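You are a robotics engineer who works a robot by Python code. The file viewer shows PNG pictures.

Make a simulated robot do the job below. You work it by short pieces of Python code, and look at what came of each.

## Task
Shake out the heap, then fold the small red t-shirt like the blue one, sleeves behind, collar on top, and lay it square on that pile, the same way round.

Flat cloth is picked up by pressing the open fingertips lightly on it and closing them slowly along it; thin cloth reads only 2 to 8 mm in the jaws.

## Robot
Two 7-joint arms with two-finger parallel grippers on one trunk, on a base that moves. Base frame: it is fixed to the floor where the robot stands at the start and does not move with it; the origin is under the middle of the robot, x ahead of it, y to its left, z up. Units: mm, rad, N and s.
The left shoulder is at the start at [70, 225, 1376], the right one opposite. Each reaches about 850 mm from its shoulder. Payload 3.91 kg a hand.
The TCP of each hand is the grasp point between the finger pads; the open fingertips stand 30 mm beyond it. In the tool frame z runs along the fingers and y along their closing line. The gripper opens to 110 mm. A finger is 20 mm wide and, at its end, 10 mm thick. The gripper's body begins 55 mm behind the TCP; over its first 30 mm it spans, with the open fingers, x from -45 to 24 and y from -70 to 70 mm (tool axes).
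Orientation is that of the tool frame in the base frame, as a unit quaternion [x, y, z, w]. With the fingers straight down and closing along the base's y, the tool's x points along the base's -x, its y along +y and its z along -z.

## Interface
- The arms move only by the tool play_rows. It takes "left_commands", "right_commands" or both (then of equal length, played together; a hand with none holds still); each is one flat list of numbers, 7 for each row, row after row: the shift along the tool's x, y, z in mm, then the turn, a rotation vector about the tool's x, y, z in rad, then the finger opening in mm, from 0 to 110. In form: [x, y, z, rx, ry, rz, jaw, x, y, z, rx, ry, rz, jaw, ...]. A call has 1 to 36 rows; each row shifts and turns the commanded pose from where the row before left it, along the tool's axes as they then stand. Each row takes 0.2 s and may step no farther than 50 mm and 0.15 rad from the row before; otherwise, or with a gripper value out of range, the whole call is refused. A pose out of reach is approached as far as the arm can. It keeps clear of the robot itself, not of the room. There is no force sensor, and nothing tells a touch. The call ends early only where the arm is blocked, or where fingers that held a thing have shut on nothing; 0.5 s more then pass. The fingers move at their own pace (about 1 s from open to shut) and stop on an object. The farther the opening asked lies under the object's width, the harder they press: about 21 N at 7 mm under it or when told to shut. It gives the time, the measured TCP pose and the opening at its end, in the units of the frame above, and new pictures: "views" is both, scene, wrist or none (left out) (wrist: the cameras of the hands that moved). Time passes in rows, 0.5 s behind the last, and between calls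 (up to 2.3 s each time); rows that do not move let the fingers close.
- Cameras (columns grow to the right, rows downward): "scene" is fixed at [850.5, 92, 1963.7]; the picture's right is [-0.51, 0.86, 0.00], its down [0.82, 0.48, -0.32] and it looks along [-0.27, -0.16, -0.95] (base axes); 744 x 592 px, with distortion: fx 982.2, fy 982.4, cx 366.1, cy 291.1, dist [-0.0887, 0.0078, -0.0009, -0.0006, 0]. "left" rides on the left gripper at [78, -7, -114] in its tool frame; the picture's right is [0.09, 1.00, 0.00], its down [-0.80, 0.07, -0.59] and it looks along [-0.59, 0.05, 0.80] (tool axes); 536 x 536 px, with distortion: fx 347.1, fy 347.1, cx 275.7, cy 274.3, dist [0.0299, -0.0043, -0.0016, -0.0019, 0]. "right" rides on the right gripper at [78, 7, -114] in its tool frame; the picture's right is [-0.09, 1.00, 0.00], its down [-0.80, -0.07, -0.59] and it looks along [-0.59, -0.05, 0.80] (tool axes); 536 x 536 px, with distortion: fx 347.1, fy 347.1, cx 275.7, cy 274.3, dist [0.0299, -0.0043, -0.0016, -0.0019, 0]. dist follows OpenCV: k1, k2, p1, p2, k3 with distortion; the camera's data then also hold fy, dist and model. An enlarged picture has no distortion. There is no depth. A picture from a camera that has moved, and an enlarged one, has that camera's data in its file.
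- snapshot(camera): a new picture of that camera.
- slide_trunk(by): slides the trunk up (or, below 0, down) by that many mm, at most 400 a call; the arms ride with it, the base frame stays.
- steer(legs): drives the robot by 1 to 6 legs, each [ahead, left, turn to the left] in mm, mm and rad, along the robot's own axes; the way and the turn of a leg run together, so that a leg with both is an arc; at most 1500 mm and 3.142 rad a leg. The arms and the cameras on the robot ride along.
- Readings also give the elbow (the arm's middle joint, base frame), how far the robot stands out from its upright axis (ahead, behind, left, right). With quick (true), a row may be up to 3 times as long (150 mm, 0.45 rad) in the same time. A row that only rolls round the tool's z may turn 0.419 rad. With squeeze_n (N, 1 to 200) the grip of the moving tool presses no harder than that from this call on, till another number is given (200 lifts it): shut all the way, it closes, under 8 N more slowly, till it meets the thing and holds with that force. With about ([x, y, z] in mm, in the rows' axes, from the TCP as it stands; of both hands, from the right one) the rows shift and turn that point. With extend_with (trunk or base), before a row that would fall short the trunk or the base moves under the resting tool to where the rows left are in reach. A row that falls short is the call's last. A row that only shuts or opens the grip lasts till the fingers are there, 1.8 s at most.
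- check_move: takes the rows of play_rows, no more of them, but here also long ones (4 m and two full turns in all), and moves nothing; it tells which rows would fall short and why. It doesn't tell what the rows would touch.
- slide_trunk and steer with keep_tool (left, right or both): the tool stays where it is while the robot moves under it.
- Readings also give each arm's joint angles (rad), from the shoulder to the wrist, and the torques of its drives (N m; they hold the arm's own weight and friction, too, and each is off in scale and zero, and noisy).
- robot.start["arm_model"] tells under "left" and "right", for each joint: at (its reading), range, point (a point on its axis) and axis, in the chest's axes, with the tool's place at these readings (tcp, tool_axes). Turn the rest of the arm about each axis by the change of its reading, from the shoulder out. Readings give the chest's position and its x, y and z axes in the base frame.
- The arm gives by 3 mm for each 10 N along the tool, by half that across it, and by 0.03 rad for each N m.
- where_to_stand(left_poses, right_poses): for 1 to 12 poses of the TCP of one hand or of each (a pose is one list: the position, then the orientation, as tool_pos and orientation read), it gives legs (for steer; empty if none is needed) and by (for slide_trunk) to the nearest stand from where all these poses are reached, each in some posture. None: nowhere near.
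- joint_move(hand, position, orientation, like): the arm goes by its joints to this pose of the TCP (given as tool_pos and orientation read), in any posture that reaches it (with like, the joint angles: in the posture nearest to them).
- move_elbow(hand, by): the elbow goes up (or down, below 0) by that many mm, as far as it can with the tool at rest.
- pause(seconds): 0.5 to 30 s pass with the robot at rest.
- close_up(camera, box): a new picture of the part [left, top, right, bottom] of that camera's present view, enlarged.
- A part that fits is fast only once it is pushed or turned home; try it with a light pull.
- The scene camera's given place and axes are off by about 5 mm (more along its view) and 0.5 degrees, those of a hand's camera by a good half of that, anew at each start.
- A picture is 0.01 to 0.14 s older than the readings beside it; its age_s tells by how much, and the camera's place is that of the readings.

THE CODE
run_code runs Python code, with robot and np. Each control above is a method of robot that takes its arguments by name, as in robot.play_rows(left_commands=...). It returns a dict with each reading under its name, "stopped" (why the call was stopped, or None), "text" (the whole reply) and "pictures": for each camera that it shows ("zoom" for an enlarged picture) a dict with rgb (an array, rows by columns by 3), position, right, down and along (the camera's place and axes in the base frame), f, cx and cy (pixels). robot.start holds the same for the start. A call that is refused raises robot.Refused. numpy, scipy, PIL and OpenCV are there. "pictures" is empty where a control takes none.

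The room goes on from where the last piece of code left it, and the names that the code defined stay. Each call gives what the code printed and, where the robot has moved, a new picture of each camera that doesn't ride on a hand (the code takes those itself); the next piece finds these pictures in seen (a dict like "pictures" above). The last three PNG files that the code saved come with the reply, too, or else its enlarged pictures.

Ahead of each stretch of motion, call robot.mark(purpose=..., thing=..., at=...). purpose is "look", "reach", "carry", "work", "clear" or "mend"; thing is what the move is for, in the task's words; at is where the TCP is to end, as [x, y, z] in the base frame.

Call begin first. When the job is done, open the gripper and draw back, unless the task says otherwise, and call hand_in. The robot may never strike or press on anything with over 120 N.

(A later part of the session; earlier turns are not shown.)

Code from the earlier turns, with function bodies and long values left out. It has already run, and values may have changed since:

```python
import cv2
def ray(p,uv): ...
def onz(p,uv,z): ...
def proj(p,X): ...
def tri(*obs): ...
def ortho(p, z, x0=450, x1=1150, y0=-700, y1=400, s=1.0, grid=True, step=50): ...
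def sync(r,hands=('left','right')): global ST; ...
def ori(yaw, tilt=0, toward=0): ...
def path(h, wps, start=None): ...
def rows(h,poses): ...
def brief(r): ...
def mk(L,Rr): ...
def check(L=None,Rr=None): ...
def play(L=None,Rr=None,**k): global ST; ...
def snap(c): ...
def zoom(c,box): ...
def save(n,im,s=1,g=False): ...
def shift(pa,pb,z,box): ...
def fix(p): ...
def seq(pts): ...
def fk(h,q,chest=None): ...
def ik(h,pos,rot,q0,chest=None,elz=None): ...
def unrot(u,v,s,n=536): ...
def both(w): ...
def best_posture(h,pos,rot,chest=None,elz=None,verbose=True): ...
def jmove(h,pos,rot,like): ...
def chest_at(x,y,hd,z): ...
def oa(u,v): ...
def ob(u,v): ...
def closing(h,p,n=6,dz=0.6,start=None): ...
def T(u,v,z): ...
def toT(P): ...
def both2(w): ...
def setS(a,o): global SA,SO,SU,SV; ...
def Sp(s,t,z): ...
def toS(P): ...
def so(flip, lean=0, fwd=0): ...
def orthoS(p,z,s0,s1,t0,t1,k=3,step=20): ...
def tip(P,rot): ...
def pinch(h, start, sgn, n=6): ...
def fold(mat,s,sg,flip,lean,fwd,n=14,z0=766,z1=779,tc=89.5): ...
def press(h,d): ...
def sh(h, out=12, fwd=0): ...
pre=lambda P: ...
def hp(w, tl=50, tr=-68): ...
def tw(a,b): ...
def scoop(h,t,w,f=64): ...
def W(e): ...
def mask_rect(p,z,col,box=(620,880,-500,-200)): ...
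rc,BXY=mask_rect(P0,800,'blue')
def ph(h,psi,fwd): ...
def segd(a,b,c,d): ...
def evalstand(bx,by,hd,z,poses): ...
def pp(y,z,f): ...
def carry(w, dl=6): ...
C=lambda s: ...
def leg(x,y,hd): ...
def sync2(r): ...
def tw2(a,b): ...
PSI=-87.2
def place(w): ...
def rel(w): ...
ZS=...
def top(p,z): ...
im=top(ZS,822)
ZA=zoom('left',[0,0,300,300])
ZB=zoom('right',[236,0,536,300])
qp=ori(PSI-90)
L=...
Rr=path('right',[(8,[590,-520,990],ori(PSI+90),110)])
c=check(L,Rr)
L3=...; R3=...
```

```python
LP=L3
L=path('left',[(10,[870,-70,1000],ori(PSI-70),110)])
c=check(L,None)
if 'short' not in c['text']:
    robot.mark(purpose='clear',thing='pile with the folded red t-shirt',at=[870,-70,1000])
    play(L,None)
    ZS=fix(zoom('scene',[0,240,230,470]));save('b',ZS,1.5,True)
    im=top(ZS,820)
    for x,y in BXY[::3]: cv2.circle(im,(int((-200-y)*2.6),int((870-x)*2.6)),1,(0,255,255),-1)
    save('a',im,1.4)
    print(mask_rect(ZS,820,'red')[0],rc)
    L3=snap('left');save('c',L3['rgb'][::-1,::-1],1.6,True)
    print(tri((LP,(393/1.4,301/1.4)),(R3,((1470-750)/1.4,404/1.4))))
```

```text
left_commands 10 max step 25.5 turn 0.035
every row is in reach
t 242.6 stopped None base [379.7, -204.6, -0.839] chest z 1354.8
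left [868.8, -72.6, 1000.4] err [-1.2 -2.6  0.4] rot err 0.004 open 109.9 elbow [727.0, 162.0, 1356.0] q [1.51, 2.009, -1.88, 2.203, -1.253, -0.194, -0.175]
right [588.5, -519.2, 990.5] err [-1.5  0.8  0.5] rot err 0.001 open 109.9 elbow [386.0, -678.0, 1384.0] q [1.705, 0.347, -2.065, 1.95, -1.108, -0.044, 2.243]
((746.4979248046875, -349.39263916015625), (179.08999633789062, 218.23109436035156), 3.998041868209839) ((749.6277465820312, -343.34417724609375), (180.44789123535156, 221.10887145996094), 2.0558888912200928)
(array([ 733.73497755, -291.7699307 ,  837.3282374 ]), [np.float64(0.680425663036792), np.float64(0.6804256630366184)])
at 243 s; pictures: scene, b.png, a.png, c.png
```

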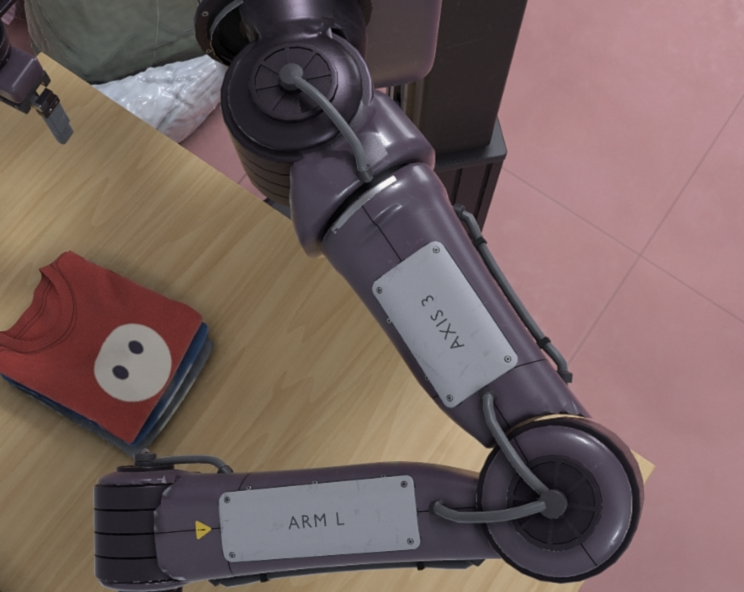

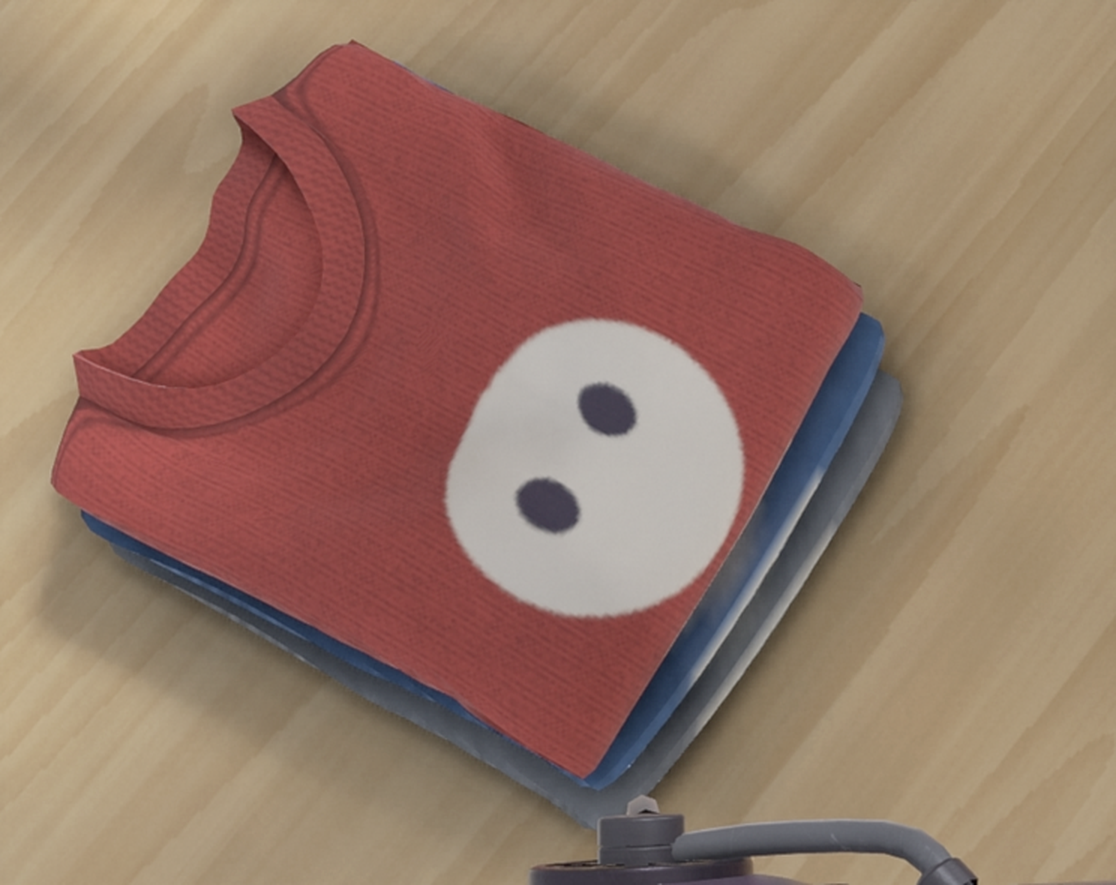

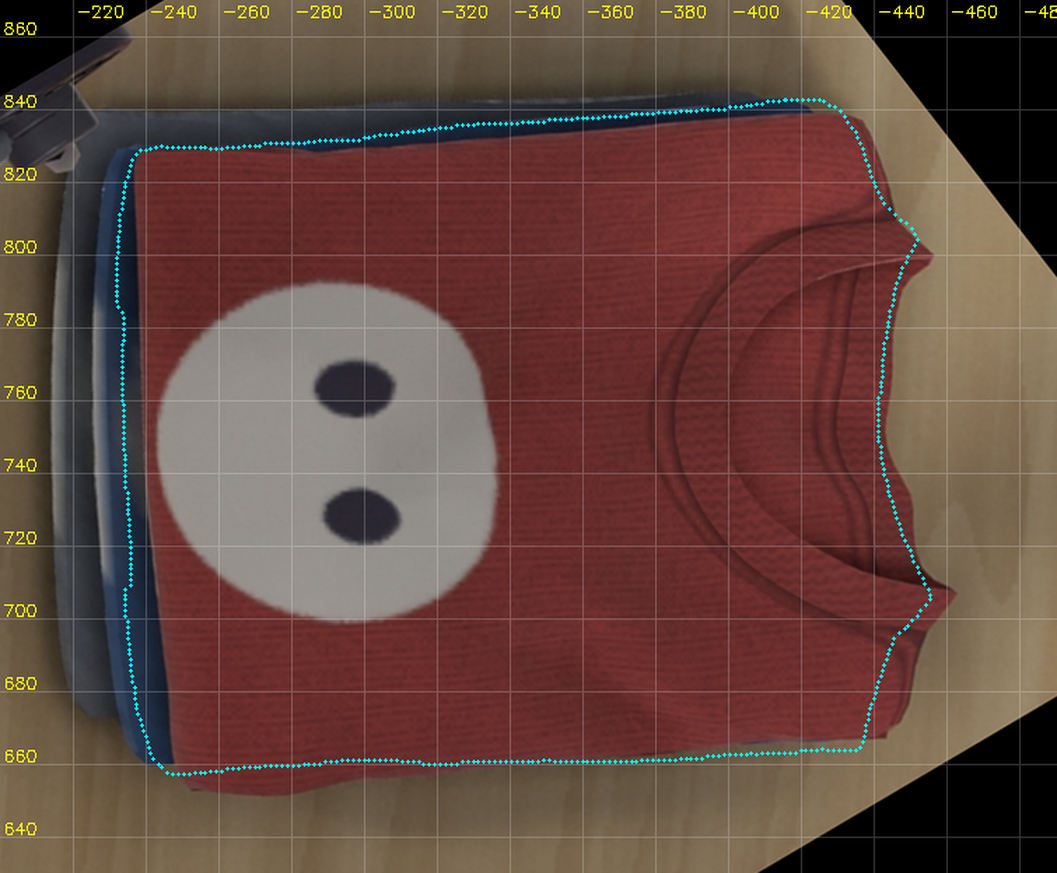

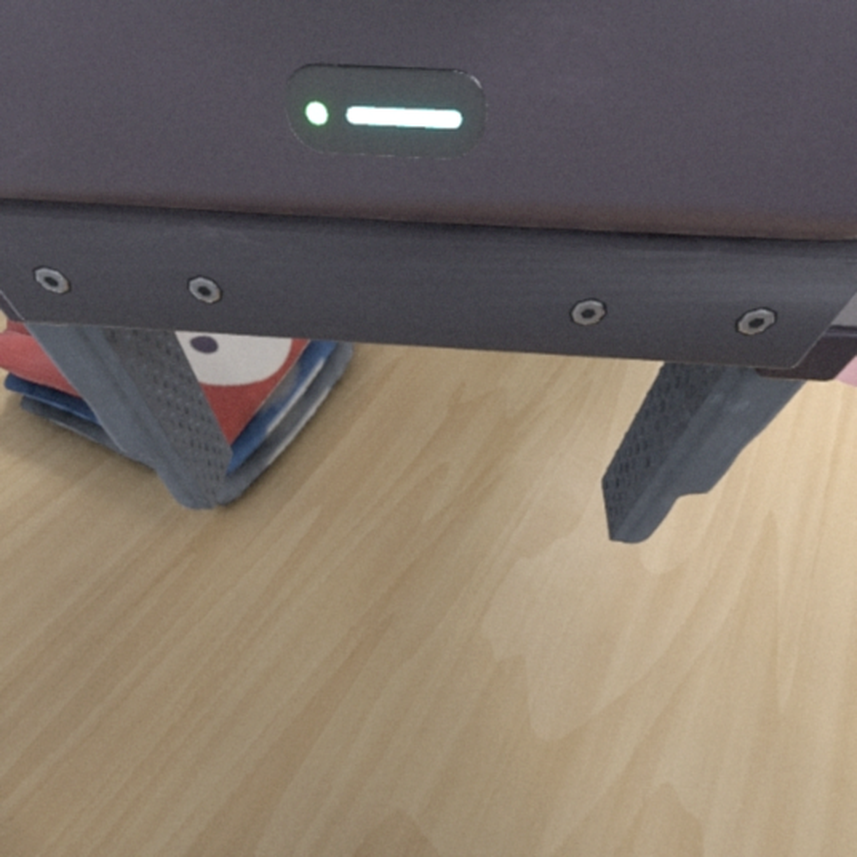

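Request:
hand_in()

```text
Handed in.
```

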